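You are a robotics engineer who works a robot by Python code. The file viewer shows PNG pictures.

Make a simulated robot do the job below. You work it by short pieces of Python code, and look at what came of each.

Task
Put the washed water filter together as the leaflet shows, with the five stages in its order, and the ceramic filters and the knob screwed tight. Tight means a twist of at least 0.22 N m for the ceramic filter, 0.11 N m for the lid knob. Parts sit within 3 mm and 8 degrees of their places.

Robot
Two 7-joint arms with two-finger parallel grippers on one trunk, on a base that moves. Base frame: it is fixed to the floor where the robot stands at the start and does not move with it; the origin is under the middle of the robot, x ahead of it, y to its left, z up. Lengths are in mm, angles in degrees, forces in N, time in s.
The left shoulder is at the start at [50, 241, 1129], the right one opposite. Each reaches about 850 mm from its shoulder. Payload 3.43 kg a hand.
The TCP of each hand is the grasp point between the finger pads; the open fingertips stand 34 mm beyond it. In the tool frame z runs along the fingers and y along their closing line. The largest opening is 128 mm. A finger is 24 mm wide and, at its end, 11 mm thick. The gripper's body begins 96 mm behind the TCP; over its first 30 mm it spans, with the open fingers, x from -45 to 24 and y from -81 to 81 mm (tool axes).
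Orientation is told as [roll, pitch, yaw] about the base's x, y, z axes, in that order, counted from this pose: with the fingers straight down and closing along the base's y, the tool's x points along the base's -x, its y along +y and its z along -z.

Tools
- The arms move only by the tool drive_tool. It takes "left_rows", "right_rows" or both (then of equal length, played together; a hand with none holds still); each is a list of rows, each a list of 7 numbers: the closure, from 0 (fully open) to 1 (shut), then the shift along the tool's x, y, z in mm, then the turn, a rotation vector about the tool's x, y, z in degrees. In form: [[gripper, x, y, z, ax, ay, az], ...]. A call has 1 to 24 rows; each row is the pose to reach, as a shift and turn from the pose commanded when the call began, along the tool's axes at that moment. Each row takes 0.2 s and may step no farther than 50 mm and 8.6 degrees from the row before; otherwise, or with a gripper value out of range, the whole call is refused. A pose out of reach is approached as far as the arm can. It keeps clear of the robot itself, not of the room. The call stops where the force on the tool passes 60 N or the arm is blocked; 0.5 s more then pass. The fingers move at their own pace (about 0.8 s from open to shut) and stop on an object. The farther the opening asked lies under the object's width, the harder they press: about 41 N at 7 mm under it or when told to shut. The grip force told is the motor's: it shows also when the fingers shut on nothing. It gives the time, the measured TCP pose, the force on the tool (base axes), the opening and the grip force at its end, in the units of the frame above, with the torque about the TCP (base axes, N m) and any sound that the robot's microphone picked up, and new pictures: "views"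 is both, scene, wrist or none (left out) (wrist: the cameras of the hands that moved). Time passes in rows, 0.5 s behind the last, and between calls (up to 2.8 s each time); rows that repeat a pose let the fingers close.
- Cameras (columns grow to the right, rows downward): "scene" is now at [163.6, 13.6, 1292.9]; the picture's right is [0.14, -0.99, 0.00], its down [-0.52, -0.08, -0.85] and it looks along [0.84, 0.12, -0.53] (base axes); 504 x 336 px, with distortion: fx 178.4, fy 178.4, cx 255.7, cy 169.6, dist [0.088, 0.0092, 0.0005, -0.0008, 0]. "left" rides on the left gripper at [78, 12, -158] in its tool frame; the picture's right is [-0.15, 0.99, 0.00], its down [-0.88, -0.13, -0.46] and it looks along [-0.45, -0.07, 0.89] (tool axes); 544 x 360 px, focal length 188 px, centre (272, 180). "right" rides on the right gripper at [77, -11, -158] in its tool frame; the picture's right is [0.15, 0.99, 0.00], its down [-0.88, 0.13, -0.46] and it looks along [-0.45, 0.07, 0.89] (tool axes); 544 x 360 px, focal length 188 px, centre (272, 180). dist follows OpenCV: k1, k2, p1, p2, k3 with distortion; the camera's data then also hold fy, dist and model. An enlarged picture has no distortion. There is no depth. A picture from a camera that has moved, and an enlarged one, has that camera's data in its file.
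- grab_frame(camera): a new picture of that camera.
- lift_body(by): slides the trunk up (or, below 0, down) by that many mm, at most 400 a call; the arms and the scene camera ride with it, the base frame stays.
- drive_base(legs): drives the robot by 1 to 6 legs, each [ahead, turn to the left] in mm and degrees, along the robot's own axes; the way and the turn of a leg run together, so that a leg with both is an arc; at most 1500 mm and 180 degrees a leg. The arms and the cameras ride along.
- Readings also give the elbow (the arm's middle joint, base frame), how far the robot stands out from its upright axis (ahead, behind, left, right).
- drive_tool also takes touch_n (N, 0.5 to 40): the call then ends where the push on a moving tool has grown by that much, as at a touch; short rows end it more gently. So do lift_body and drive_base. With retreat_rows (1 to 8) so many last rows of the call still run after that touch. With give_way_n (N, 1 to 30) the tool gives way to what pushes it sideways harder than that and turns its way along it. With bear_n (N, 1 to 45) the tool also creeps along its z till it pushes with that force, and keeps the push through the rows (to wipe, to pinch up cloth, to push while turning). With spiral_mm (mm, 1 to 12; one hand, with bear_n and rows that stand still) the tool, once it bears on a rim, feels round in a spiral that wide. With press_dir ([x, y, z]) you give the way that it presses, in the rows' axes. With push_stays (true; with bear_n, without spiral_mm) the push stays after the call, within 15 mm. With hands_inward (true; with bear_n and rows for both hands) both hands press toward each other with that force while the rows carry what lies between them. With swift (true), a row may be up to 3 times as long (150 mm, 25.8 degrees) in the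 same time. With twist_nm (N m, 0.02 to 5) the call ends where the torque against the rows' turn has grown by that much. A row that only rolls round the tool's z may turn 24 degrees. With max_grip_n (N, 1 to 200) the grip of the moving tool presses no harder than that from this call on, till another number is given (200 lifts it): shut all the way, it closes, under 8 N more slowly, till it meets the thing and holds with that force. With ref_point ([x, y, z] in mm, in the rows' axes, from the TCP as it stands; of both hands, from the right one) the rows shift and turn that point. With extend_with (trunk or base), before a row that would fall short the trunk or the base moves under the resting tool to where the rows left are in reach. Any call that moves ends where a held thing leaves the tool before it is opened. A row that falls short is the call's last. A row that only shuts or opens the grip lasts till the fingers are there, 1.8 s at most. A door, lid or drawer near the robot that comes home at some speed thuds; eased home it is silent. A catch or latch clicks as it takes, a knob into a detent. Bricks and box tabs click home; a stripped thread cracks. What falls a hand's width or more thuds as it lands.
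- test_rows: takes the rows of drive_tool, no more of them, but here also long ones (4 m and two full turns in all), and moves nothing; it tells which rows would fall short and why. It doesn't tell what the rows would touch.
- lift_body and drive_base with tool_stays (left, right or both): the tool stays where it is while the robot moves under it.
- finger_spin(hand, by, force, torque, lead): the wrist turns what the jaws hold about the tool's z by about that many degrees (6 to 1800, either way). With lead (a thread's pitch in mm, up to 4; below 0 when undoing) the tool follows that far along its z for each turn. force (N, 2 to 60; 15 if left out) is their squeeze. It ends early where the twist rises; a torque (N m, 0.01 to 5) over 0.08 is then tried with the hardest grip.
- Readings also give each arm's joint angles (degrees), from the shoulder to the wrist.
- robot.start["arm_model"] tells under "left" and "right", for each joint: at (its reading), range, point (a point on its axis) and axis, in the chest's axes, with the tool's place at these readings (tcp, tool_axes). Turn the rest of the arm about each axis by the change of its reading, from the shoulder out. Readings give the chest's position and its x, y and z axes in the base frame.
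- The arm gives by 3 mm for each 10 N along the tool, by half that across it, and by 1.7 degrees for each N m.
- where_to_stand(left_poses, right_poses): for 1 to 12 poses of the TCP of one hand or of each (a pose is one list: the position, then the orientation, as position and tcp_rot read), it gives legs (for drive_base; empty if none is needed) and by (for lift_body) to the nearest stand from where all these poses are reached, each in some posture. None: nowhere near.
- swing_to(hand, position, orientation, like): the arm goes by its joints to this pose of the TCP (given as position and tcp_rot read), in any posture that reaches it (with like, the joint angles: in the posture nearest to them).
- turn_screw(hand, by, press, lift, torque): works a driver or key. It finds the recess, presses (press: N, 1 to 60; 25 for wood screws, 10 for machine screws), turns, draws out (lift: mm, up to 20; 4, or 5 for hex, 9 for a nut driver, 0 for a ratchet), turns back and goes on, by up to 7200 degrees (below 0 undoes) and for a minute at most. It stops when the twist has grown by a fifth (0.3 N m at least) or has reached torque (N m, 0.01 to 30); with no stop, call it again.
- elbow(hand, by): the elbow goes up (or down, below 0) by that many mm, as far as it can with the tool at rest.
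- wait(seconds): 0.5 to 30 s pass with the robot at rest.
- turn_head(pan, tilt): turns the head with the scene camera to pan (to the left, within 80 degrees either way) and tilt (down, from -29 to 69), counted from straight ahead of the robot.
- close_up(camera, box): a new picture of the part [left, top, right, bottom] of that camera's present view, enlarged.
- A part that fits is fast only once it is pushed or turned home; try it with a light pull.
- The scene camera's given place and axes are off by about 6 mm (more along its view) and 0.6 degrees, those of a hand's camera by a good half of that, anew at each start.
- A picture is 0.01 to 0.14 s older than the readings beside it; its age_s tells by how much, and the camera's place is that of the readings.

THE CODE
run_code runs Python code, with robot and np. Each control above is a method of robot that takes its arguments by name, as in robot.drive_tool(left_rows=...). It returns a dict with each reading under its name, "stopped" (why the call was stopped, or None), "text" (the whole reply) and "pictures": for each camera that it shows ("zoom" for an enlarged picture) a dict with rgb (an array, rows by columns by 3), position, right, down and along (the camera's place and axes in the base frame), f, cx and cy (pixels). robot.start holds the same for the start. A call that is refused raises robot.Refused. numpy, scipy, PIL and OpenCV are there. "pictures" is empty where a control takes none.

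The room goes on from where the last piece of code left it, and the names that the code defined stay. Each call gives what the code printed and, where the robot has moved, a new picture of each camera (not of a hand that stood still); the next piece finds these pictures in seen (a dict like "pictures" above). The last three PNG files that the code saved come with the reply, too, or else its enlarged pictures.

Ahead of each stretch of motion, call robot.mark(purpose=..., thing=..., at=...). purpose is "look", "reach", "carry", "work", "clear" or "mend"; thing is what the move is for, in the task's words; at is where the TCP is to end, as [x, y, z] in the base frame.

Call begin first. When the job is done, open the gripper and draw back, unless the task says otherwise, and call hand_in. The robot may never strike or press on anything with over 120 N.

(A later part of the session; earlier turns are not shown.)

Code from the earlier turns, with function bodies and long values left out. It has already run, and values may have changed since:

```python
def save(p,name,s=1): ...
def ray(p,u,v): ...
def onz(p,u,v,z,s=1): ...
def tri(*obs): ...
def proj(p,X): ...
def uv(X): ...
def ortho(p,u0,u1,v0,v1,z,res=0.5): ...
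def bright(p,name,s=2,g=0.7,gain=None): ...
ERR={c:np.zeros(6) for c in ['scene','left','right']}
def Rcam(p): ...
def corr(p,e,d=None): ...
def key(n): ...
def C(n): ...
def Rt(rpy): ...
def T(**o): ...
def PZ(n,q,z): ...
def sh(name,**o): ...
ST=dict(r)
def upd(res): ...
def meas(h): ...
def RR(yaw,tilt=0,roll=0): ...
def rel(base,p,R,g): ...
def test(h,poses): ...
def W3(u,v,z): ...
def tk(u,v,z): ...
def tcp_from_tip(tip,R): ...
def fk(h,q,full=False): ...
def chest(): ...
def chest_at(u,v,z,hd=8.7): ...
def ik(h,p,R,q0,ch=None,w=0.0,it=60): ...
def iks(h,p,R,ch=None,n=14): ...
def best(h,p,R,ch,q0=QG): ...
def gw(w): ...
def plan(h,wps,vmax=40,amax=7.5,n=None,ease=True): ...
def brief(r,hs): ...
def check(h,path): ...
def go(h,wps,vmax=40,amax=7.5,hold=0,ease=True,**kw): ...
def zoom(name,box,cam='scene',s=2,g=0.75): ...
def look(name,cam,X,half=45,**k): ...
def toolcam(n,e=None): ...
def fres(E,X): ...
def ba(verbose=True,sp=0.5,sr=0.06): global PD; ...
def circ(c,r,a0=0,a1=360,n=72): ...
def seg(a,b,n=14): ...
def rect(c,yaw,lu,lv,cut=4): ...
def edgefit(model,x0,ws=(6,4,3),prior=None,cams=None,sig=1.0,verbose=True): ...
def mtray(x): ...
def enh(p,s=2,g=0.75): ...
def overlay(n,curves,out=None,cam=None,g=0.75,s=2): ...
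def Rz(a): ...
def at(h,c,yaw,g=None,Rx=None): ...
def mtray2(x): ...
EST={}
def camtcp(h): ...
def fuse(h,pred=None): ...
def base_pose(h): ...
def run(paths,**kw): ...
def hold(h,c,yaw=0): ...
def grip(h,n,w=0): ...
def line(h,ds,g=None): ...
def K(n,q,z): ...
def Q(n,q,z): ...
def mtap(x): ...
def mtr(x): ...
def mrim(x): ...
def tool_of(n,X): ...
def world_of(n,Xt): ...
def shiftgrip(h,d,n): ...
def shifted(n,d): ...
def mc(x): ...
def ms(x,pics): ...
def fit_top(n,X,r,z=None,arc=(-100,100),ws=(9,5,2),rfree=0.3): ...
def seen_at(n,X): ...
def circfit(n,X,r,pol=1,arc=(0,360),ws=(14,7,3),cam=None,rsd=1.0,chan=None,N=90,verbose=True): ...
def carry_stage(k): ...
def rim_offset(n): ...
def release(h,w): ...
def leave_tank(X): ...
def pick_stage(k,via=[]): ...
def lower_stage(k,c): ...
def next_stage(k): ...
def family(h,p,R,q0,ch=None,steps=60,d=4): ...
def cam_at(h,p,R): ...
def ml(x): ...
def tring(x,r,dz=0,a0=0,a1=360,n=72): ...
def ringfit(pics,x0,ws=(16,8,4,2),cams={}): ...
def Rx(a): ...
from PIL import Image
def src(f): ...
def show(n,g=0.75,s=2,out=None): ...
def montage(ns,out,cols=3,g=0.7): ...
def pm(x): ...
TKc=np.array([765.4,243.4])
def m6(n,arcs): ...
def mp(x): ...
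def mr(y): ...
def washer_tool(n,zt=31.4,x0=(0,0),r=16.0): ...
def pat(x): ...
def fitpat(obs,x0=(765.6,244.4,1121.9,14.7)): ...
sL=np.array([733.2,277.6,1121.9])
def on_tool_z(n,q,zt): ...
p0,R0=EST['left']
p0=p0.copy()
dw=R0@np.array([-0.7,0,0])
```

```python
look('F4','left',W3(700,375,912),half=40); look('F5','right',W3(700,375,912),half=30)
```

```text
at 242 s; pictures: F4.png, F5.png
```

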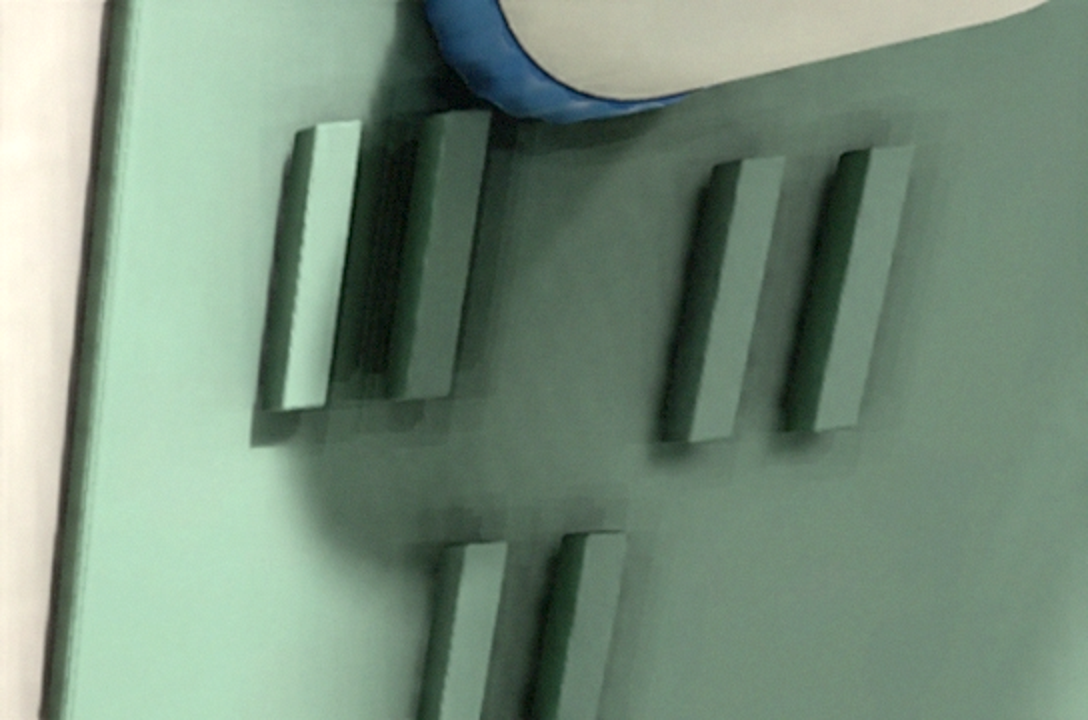

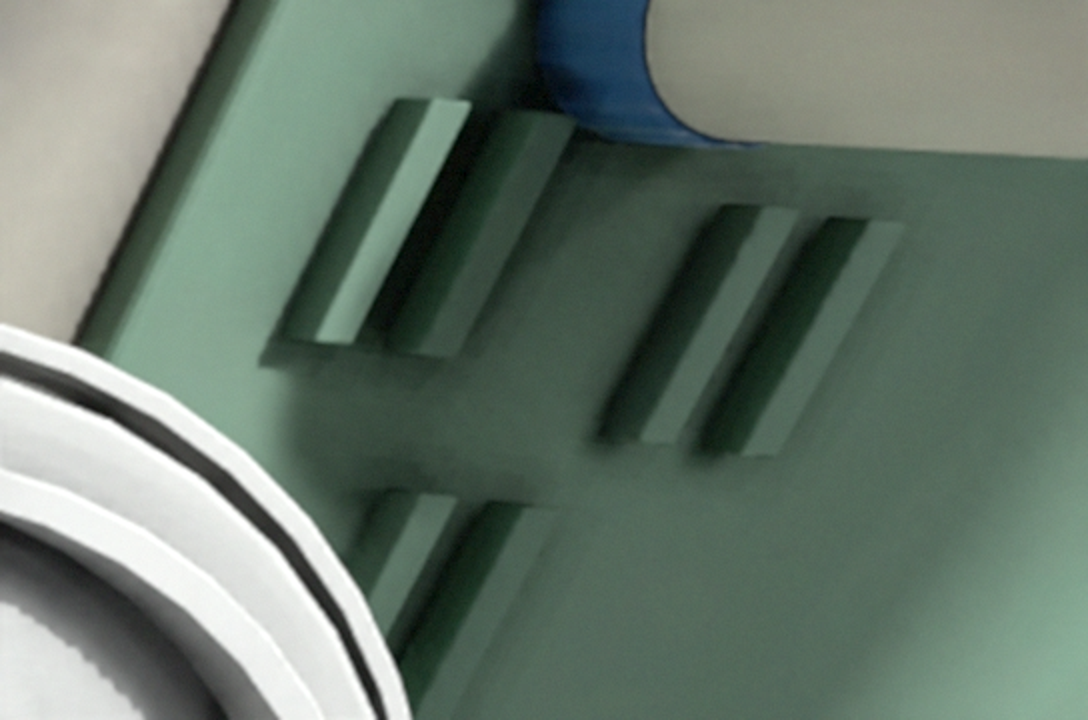

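```python
Xf,rf=circfit('F2',[590,464,920],23,pol=-1,arc=(170,370),ws=(14,6,3),rsd=3,chan=lambda a:a[...,0])
p0,R0=EST['left']; p0=p0.copy(); RF=Rt([0,0,20])
w=[(p0+[0,0,24],R0,gw(36)),(p0+[-8,20,44],R0,gw(45)),(np.array([640,410,1150.]),Rt([0,0,17]),gw(66)),(np.array([590,464,1075.]),RF,gw(66))]
pl=plan('left',w,vmax=38); print(len(pl))
if check('left',pl):
    robot.mark(purpose='clear',thing='washer',at=(p0+[-8,20,44]).tolist())
    release('left',35.5)
    pl=plan('left',w,vmax=38)
    robot.mark(purpose='reach',thing='ceramic filter',at=[590,464,1075])
    r=run({'left':pl})
    look('B5','scene',[*TKc,1105],half=52)
    zoom('G1',[0,60,250,227]); zoom('G2',[254,60,504,227])
```

```text
F2 circle [588.65 466.96  22.32] med 0.04 used 78
11
every row is in reach
left pos [589.3, 463.4, 1075.4] uv [ 649.4  374.6 1075.4] rot [0.2, 0.1, 19.9] F [0.7, -0.2, -0.9] T [-0.02, 0.03, 0.01] w 66.7 gf 0.1 q [106.  48. -89. 125. -74.  94. -91.]
t 245.6 stopped: None ["left joints allow a turn about the tool's z of: [80.0, -270.0]", 'stops so far: 1']
left est [ 589.7  463.5 1075.4] uv [ 649.8  374.7 1075.4] read-est [-0.4 -0.1 -0. ] cam-est [-0.1 -0.5  0.5]
at 246 s; pictures: scene, left, B5.png, G1.png, G2.png
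```

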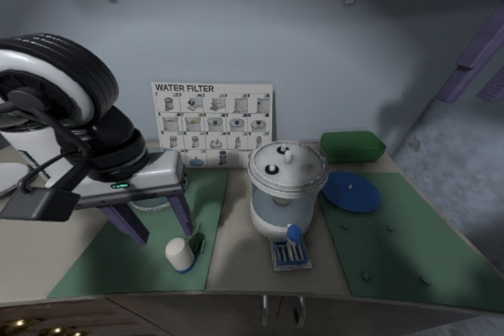

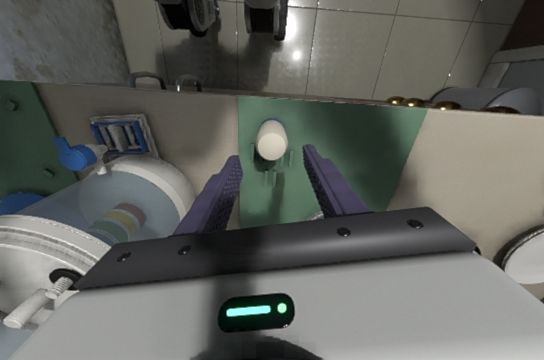

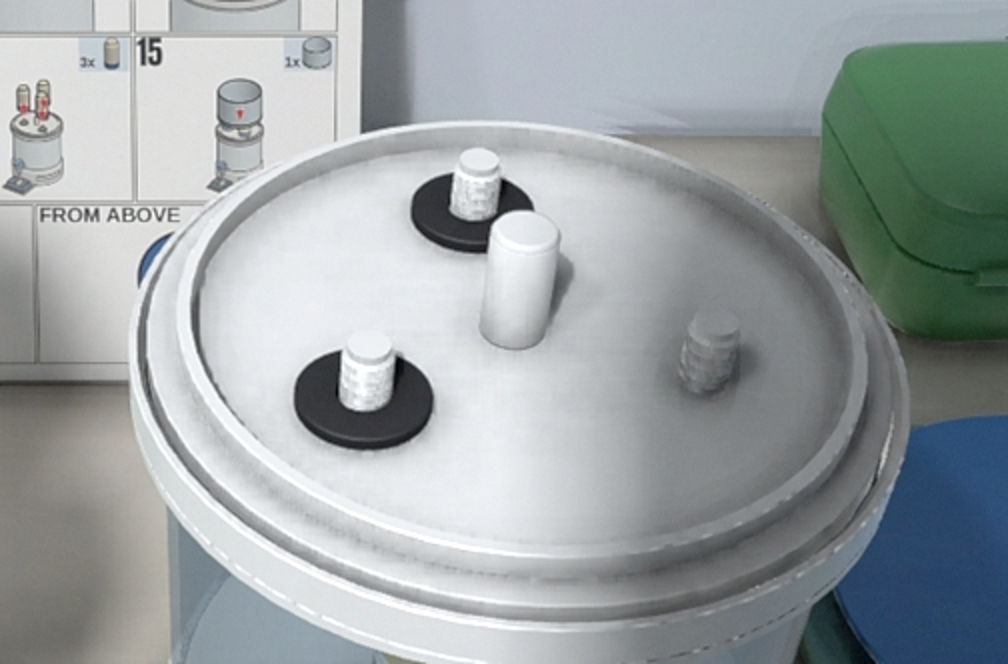

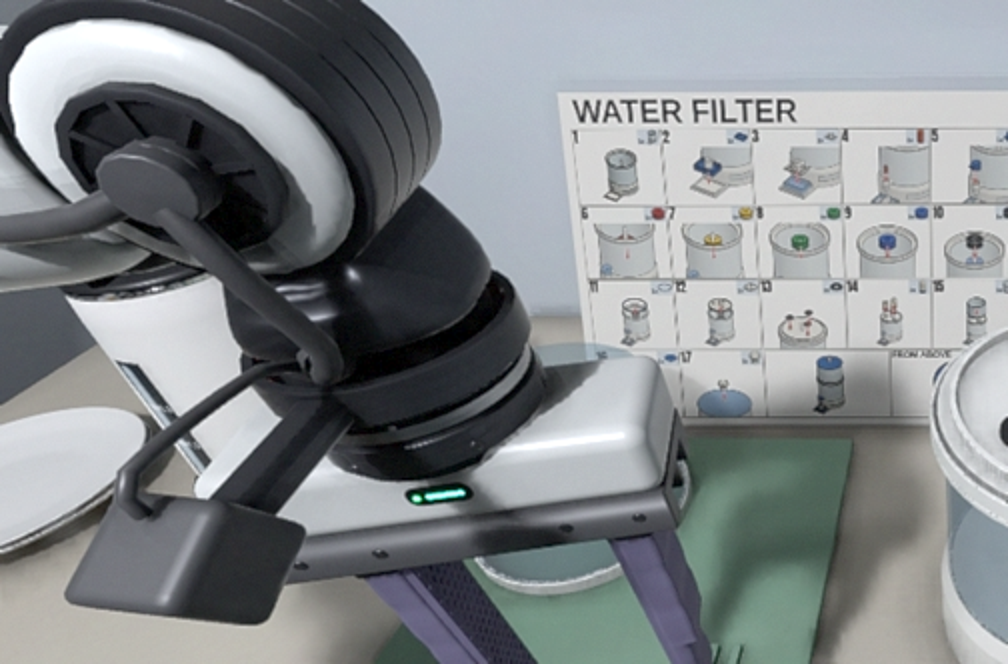

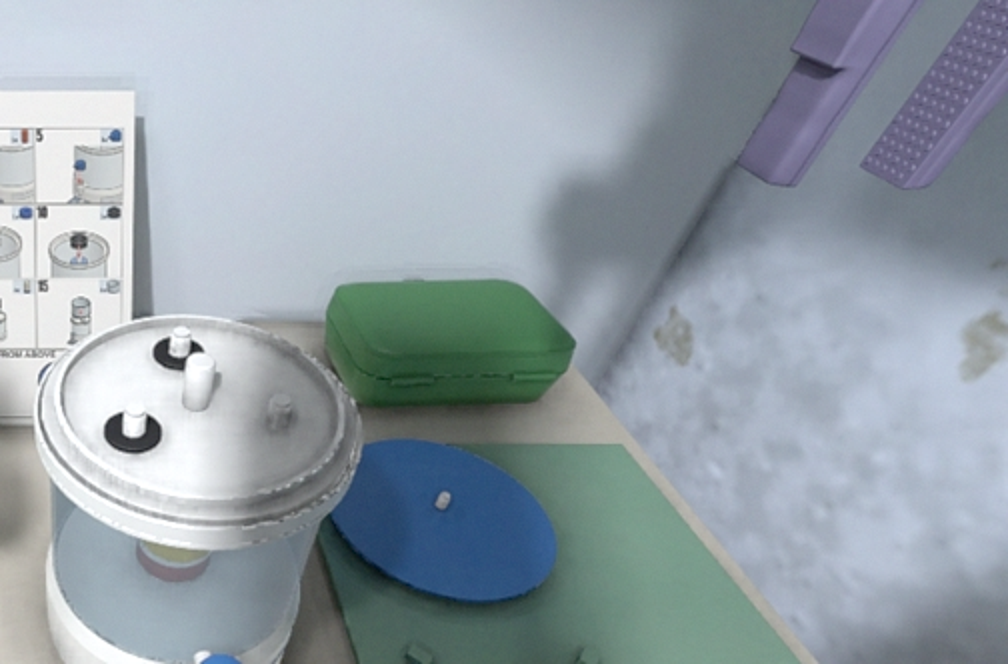

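```python
look('G3','right',W3(1040,170,980),half=70)
look('G4','scene',W3(1060,150,1050),half=45)
r=robot.grab_frame(camera='right'); Image.fromarray(np.clip(r['pictures']['right']['rgb']*1.6,0,255).astype(np.uint8)).resize((1088,720),Image.BICUBIC).save('rf.png')
```

```text
at 246 s; pictures: G3.png, G4.png, rf.png
```

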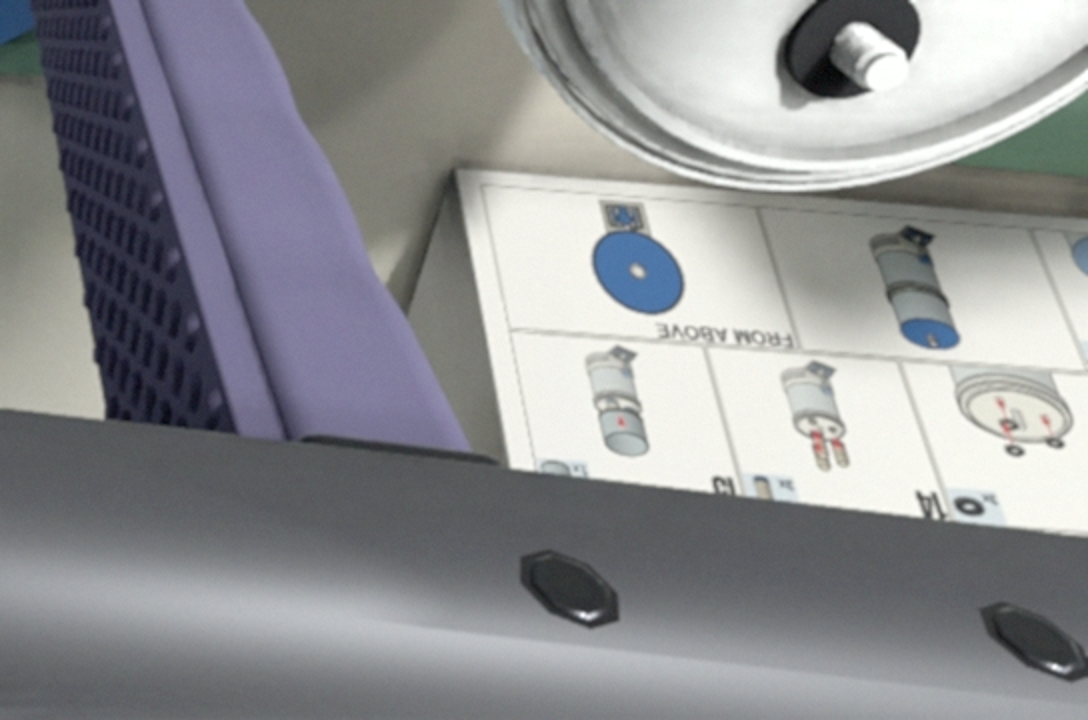

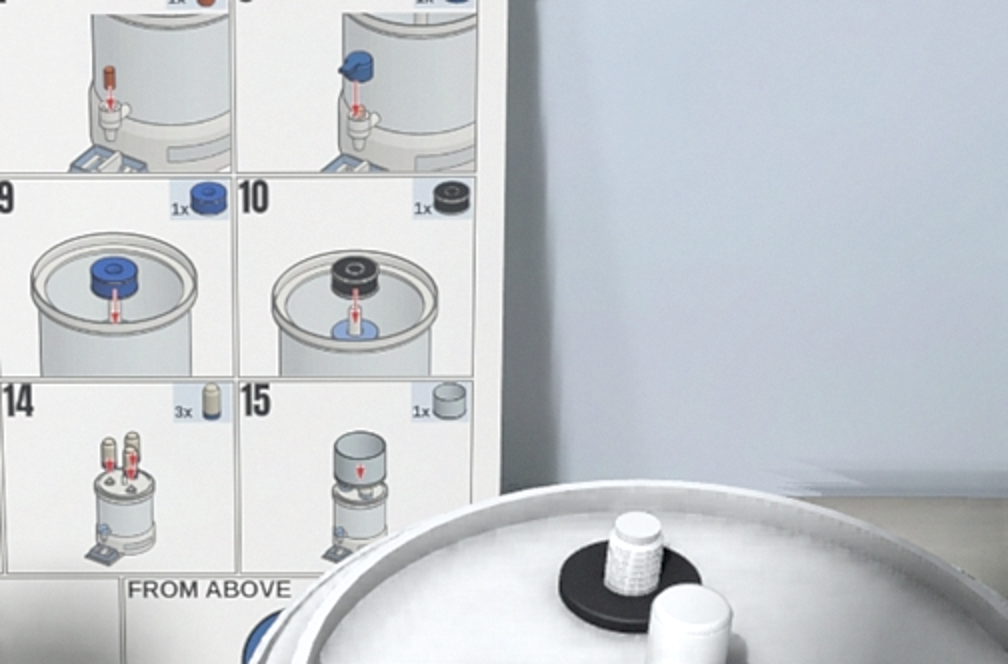

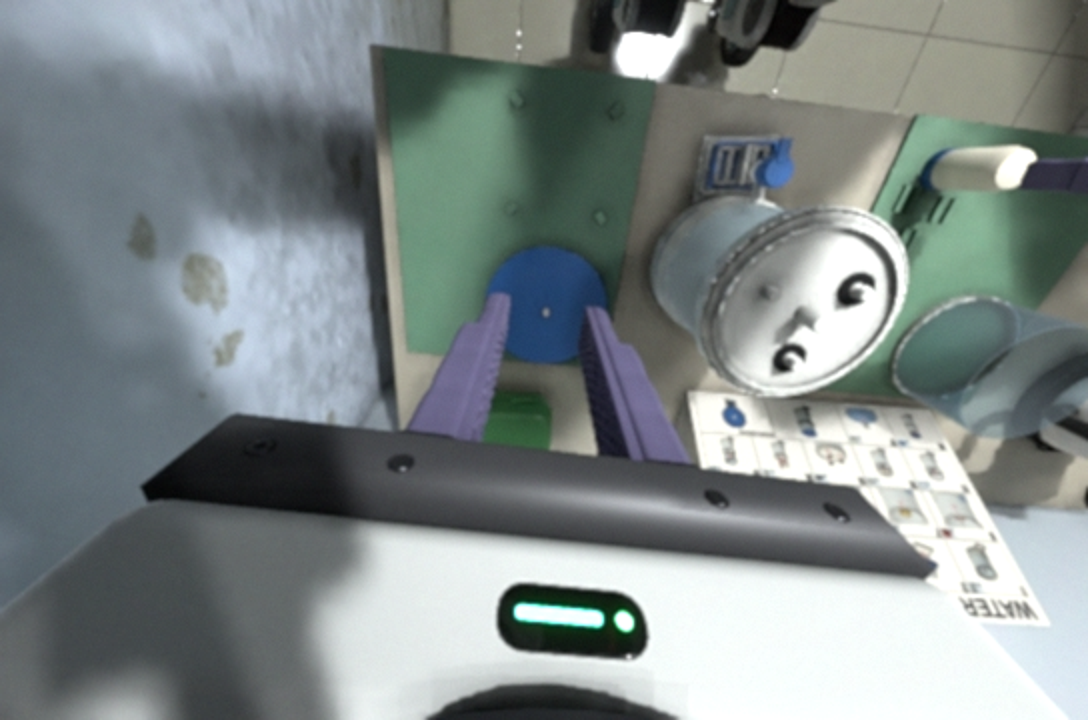

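```python
zoom('G5',[424,230,544,309+20],'right')
print(uv(PZ('G3',(456,170),901)),uv(PZ('G3',(406,312),901)))
```

```text
[1003.1  152.   901. ] [1079.4  149.9  901. ]
at 246 s; pictures: G5.png
```

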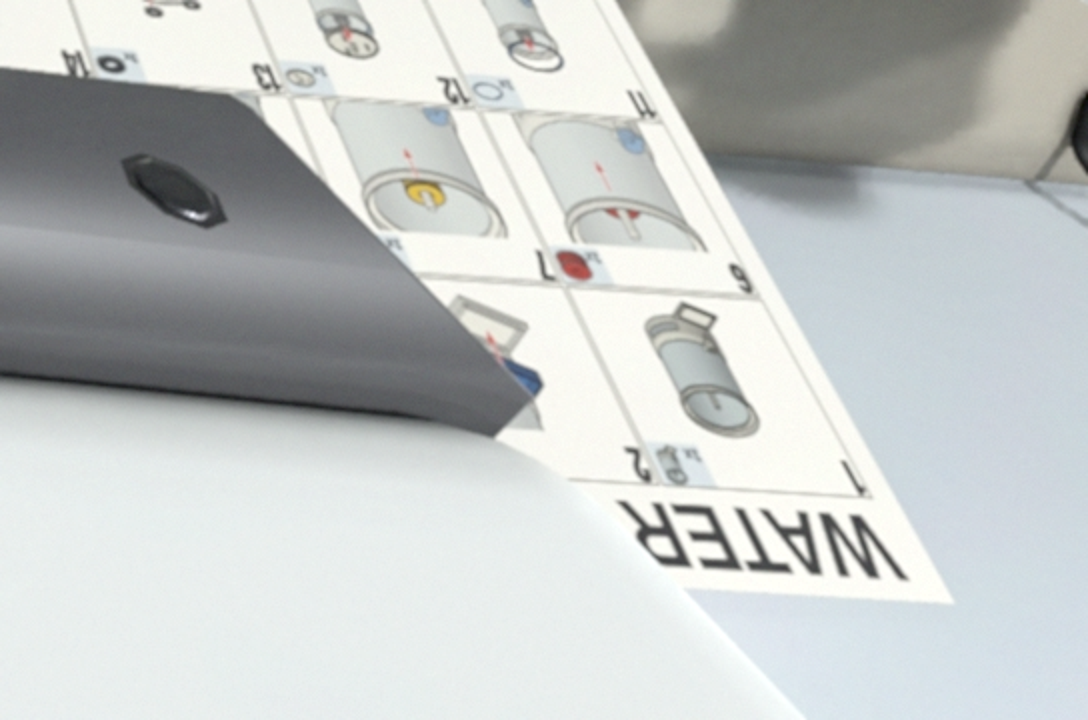

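```python
sh('leaflet top-left',G5=(955,603),G1=(557,92))
print('wall foot',uv(PZ('G5',(800,160),901)),uv(PZ('G5',(1000,180),901)),uv(PZ('G4',(950,497),901)))
```

```text
leaflet top-left [1052.7  727.9 1166.2] uv [1145.8  570.3 1166.2] [0.2, 0.2]
wall foot [1197.3  858.6  901. ] [1200.7  977.9  901. ] [1184.6  -51.8  901. ]
at 246 s; pictures: none, as the robot has not moved
```

```python
zoom('H1',[100,0,300,132],'left'); zoom('H2',[344,0,544,132],'left'); zoom('H3',[170,0,350,119],'right')
```

```text
at 246 s; pictures: H1.png, H2.png, H3.png
```

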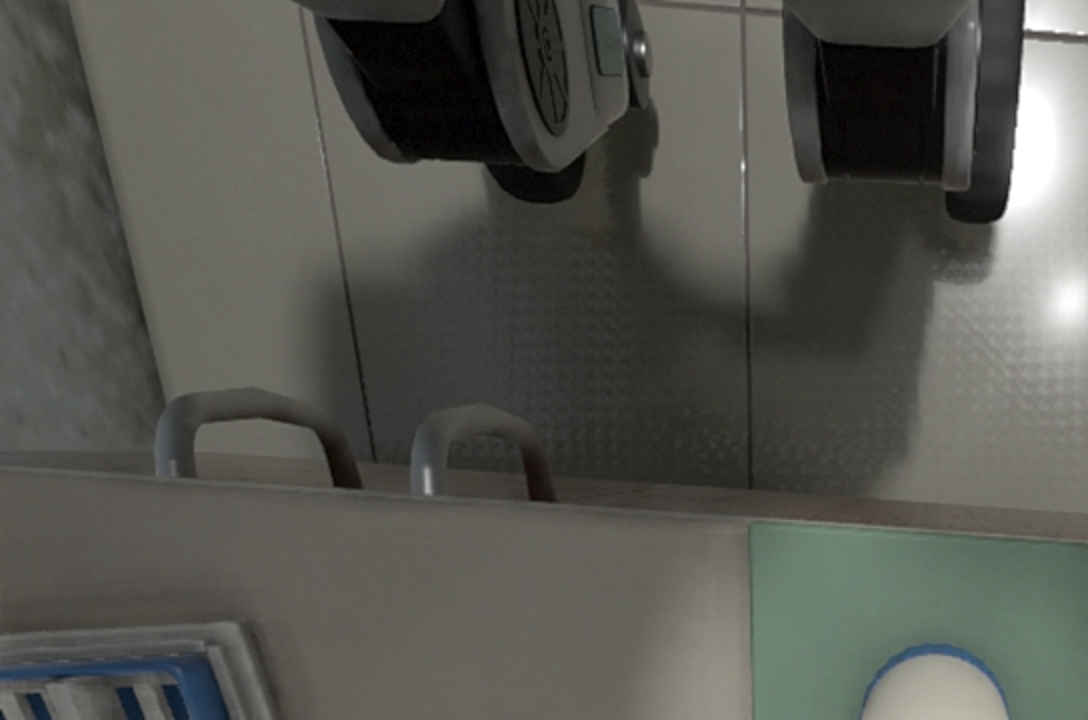

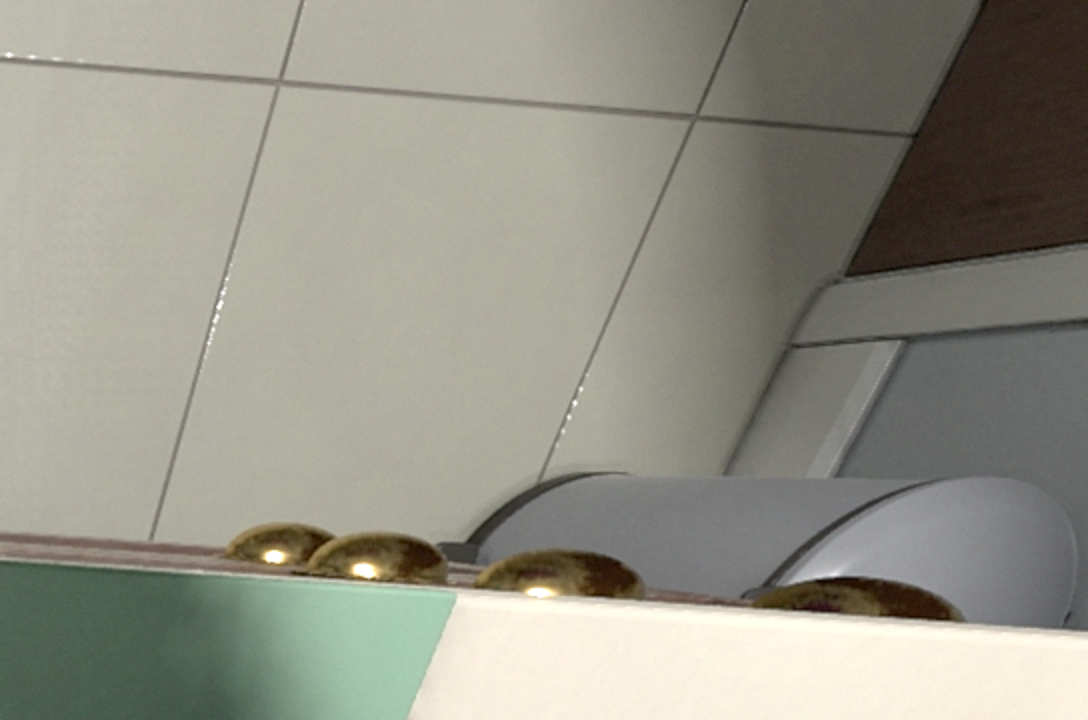

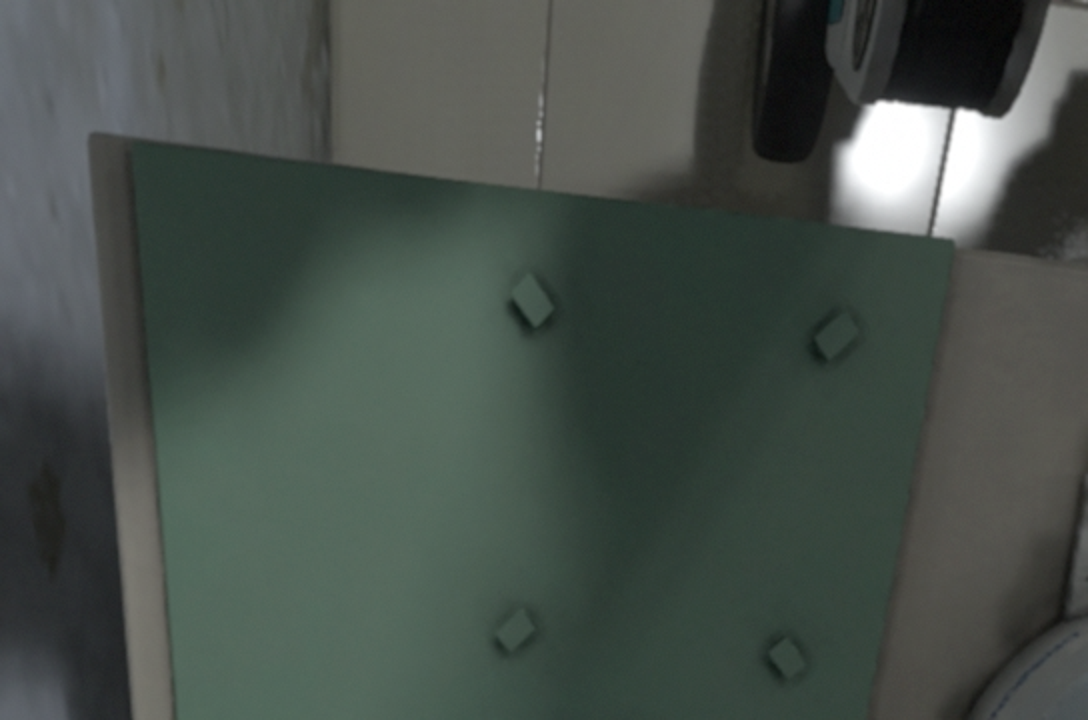

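```python
for nm,pts in {'A':[(340,122),(305,408),(465,112),(430,398)],'B':[(762,158),(714,440),(892,147),(838,428)],'Cfront':[(488,543),(604,533)]}.items():
    P=np.array([uv(PZ('F4',q,914)) for q in pts]); print(nm,P[:,:2].round(1).tolist(),P.mean(0).round(1))
# mats' corners
zoom('H4',[40,150,260,297]); 
for q in [(105,293),(55,293),(208,288),(228,169)]: print(q, uv(onz(corr(seen['scene'],ERR['scene']),q[0],q[1],908,1)) if False else '')
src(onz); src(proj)
```

```text
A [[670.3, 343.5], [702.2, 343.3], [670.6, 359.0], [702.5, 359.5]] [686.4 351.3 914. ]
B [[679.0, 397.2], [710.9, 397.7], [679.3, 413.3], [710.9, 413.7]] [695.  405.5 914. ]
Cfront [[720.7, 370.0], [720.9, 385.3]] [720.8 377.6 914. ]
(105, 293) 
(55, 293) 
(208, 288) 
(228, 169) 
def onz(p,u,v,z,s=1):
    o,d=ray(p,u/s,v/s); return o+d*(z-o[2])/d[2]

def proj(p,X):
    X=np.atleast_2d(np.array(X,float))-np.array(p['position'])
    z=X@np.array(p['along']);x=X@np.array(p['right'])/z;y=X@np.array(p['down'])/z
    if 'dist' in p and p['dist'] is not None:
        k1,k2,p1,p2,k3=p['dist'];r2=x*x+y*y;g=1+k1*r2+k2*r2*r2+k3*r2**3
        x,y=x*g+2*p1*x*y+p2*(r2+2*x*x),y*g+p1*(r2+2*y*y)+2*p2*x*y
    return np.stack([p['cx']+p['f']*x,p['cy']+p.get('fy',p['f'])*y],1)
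at 246 s; pictures: H4.png
```

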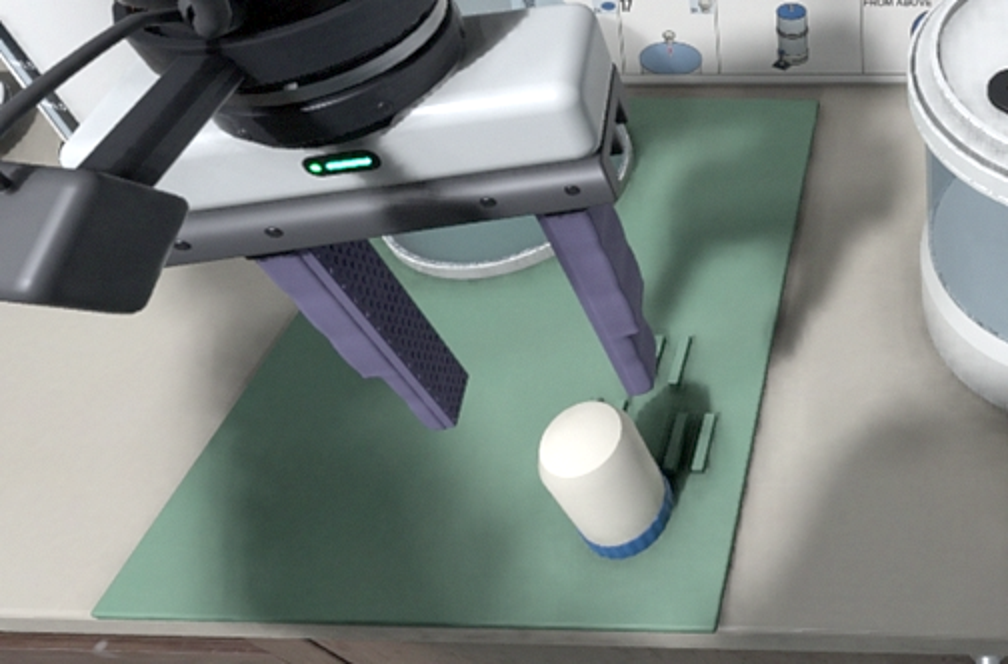

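```python
robot.mark(purpose='look',thing='missing ceramic filters, washer and knob',at=EST['left'][0].tolist())
r=upd(robot.turn_head(pan=80,tilt=45))
Image.fromarray(np.clip(r['pictures']['scene']['rgb'].astype(float)/255,0,1).__pow__(0.6).__mul__(255).astype(np.uint8)).resize((1008,672),Image.BICUBIC).save('sc.png')
```

```text
at 247 s; pictures: scene, sc.png
```

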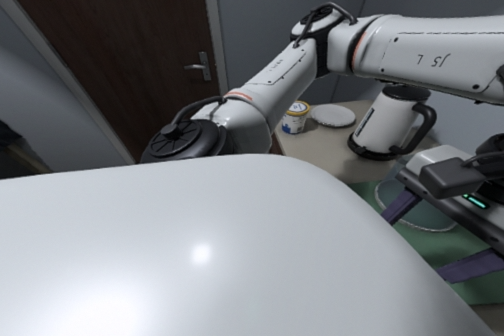

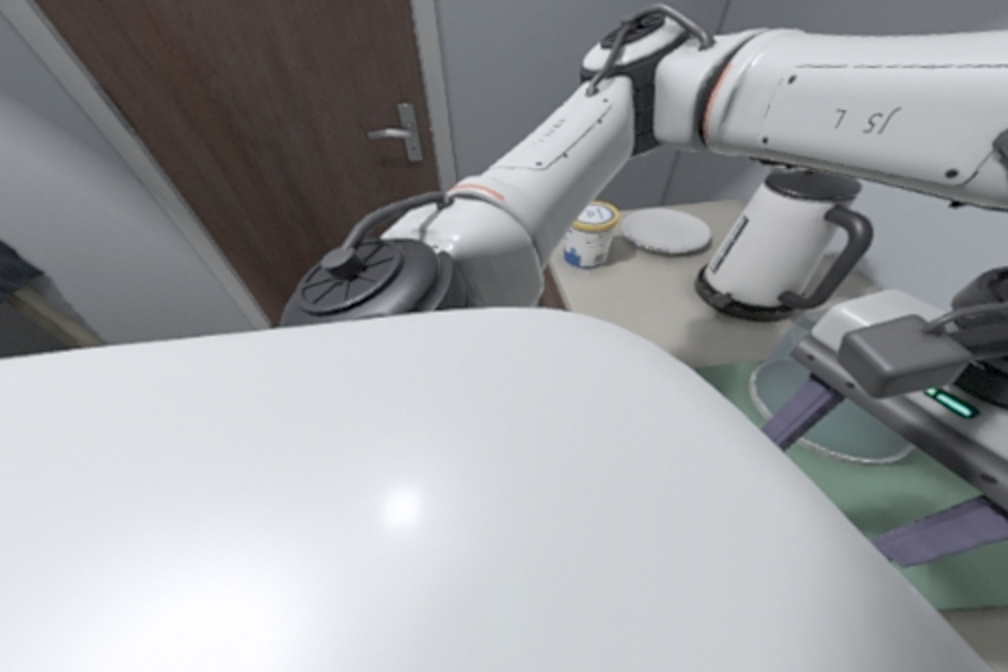

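```python
def gsave(p,out,g=0.6,s=2):
    a=p['rgb'].astype(float); a=(a/np.percentile(a,99.5)).clip(0,1)**g*255
    Image.fromarray(a.astype(np.uint8)).resize((a.shape[1]*s,a.shape[0]*s),Image.BICUBIC).save(out)
print(ST['robot x, y, heading'],ST['stands out'])
HOME=list(ST['robot x, y, heading'])
robot.mark(purpose='look',thing='missing ceramic filters, washer and knob',at=(EST['left'][0]-560*np.array([np.cos(np.radians(9)),np.sin(np.radians(9)),0])).tolist())
r=upd(robot.turn_head(pan=0,tilt=45))
r=upd(robot.drive_base(legs=[[-560,0]])); print(r['stopped'],ST['robot x, y, heading'])
EST.clear(); fuse('left'); fuse('right')
gsave(r['pictures']['scene'],'sc.png')
for h in ('left','right'): gsave(robot.grab_frame(camera=h)['pictures'][h],h+'.png')
```

```text
[279.9, 242.1, 9.1] [503.0, 280.0, 517.0, 510.0]
None [-279.7, 149.6, 9.9]
left est [  29.8  374.7 1076.1] uv [  82.9  366.7 1076.1] read-est [-0.3  0.1 -1. ] cam-est [ 0.2 -0.1  0.7]
right est [ 226.8  -85.3 1281. ] uv [ 212.3 -116.8 1281. ] read-est [-0.5  0.8 -0.1] cam-est [ 0.4 -0.6  0. ]
at 253 s; pictures: scene, right, left, sc.png, left.png, right.png
```

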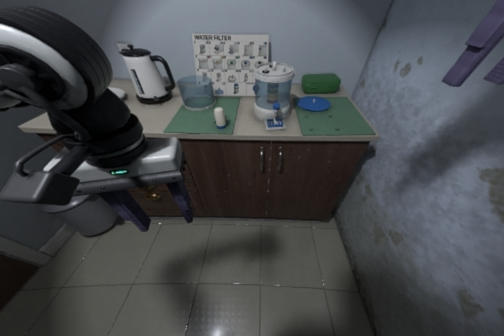

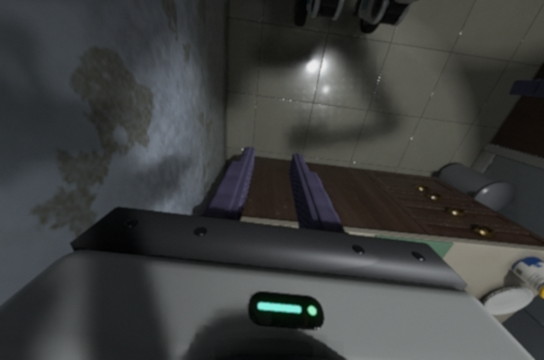

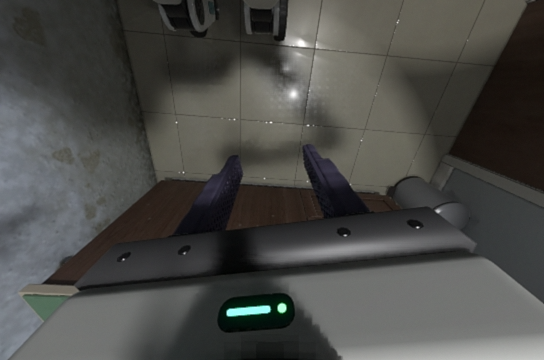

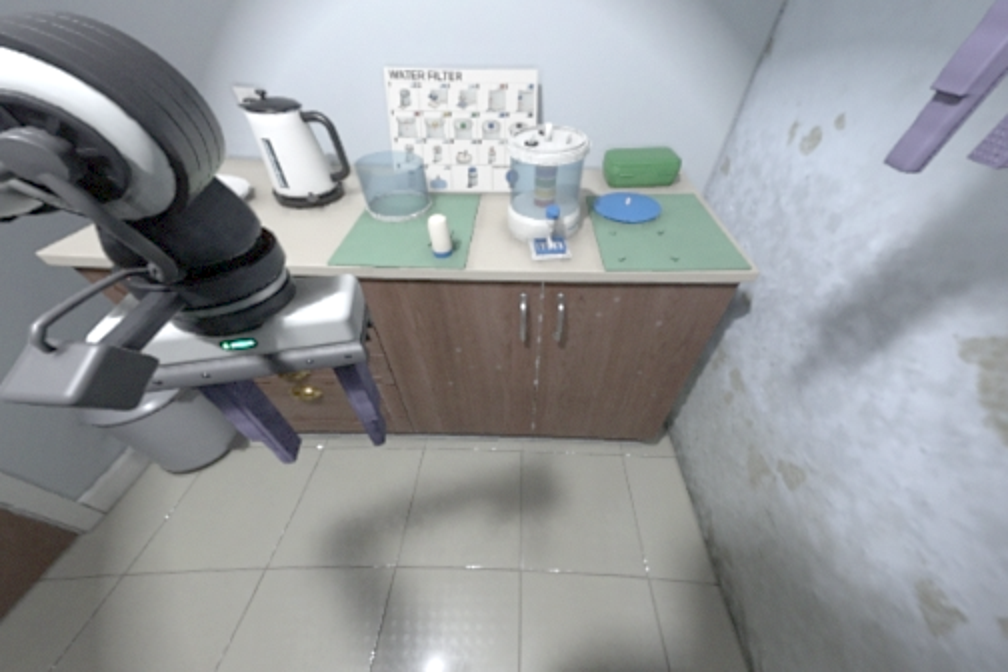

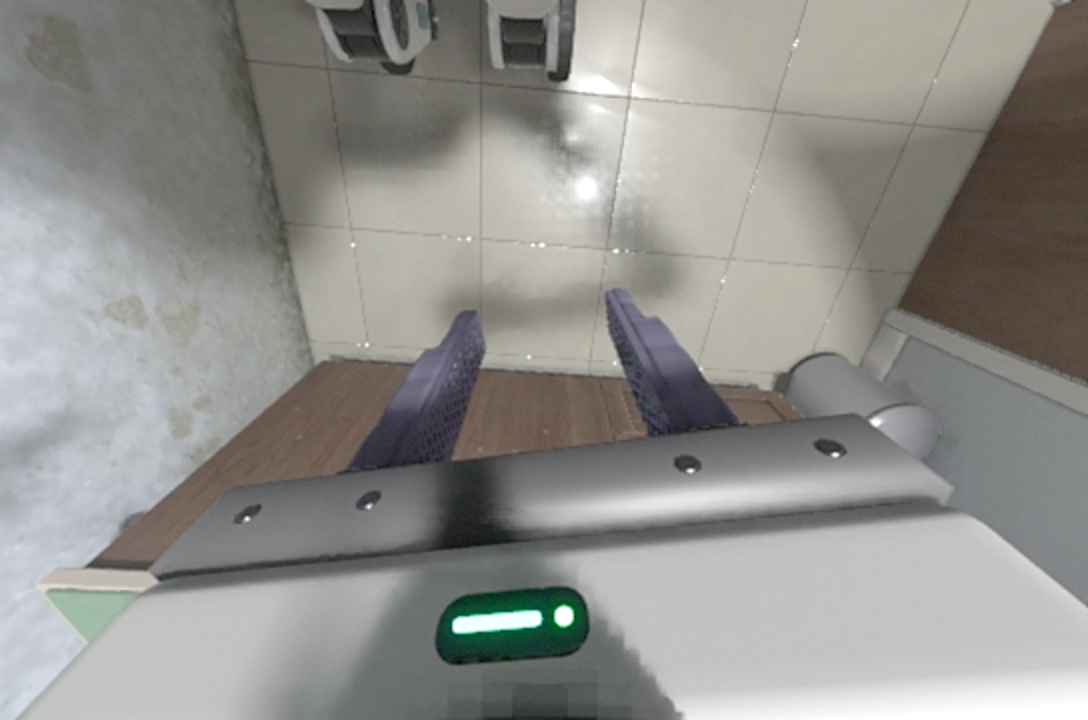

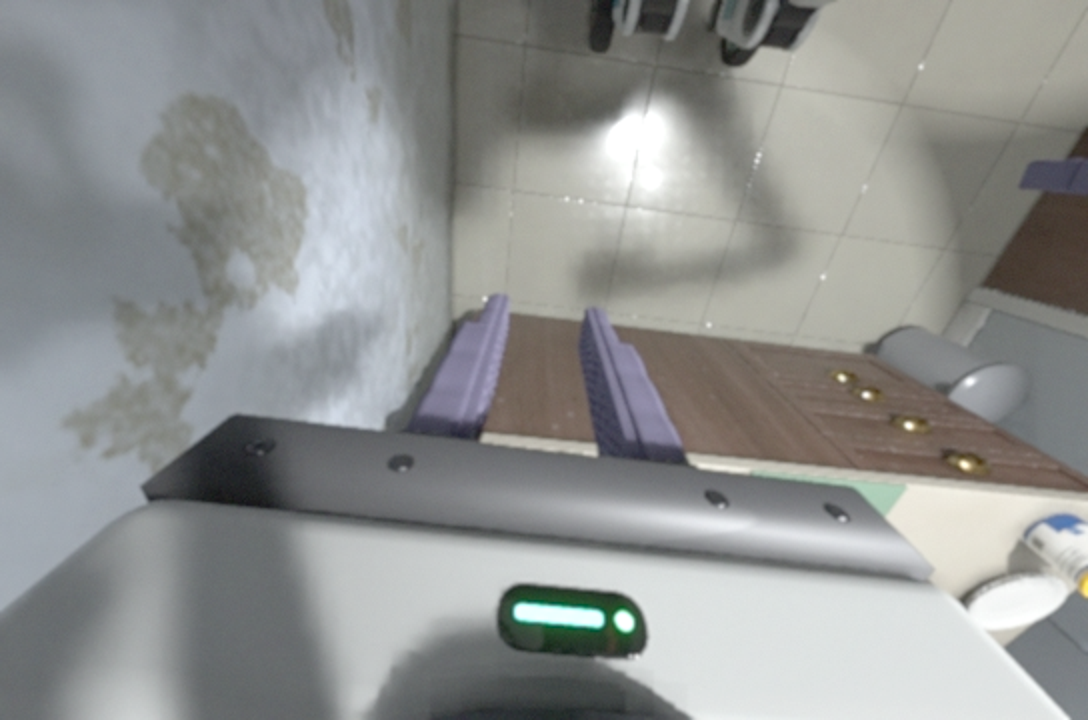

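```python
zoom('I1',[180,170,360,290],g=0.55); zoom('I2',[290,170,370,223+10],g=0.5); zoom('I3',[200,130,330,217],g=0.6)
```

```text
at 253 s; pictures: I1.png, I2.png, I3.png
```

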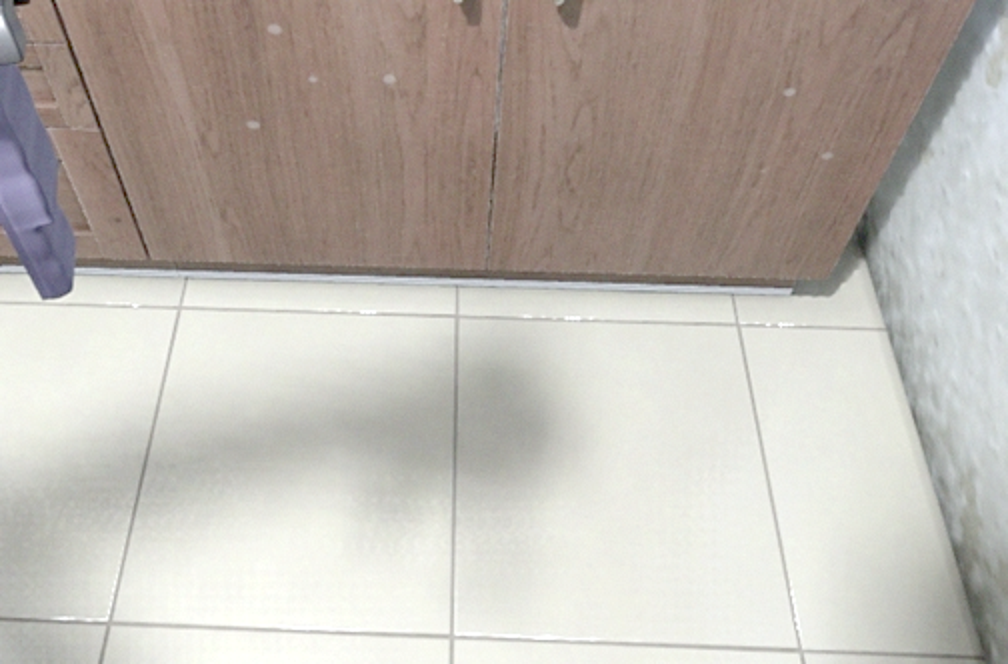

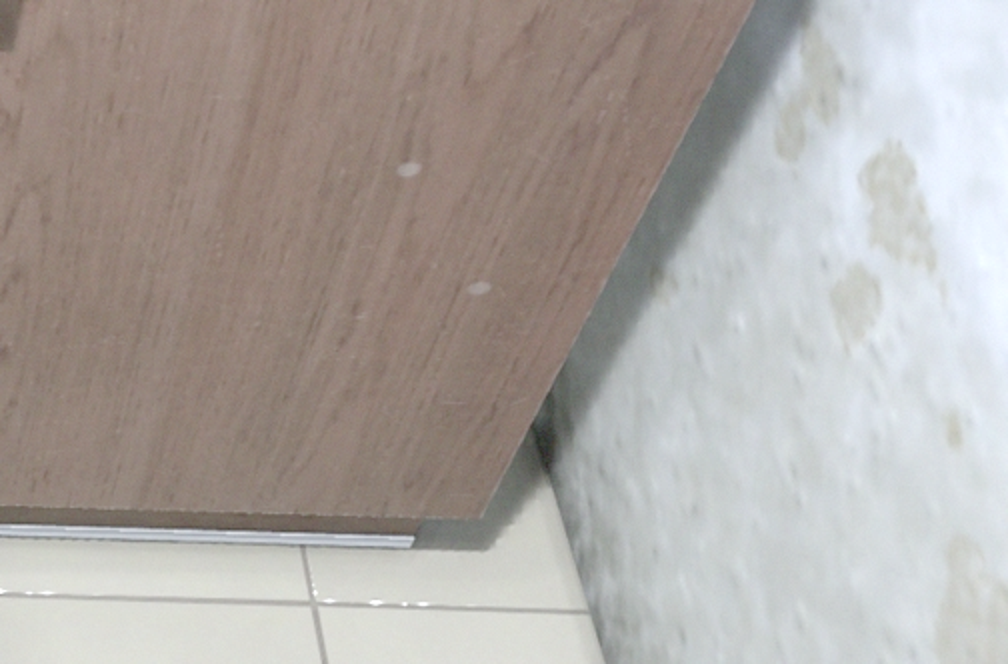

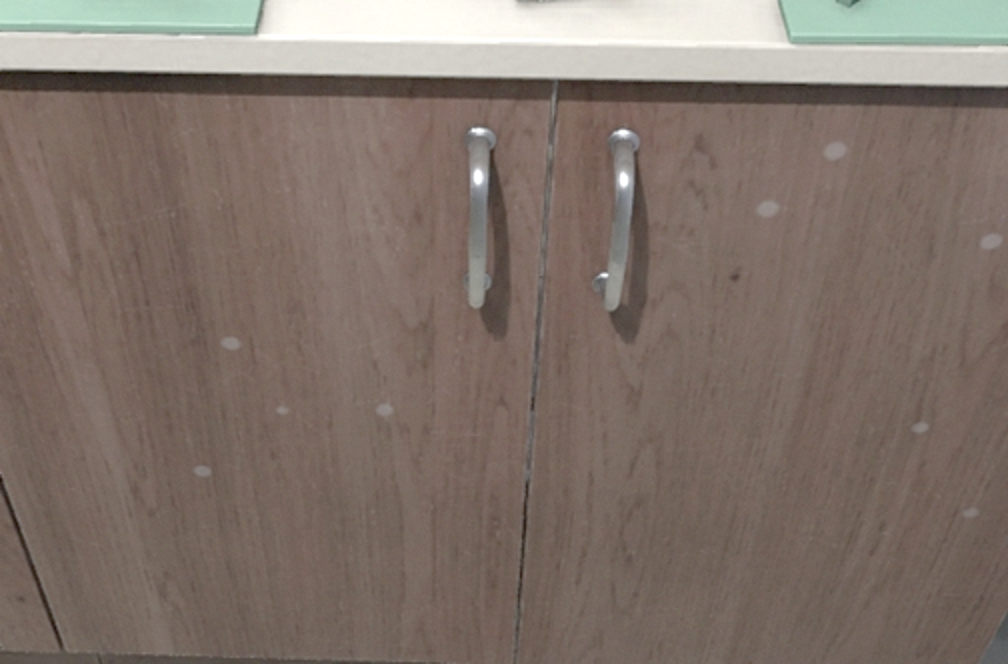

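```python
zoom('I4',[370,140,544,255],'right',g=0.55); zoom('I5',[330,140,480,239],'left',g=0.55); zoom('I6',[20,170,200,290],g=0.5)
```

```text
at 253 s; pictures: I4.png, I5.png, I6.png
```

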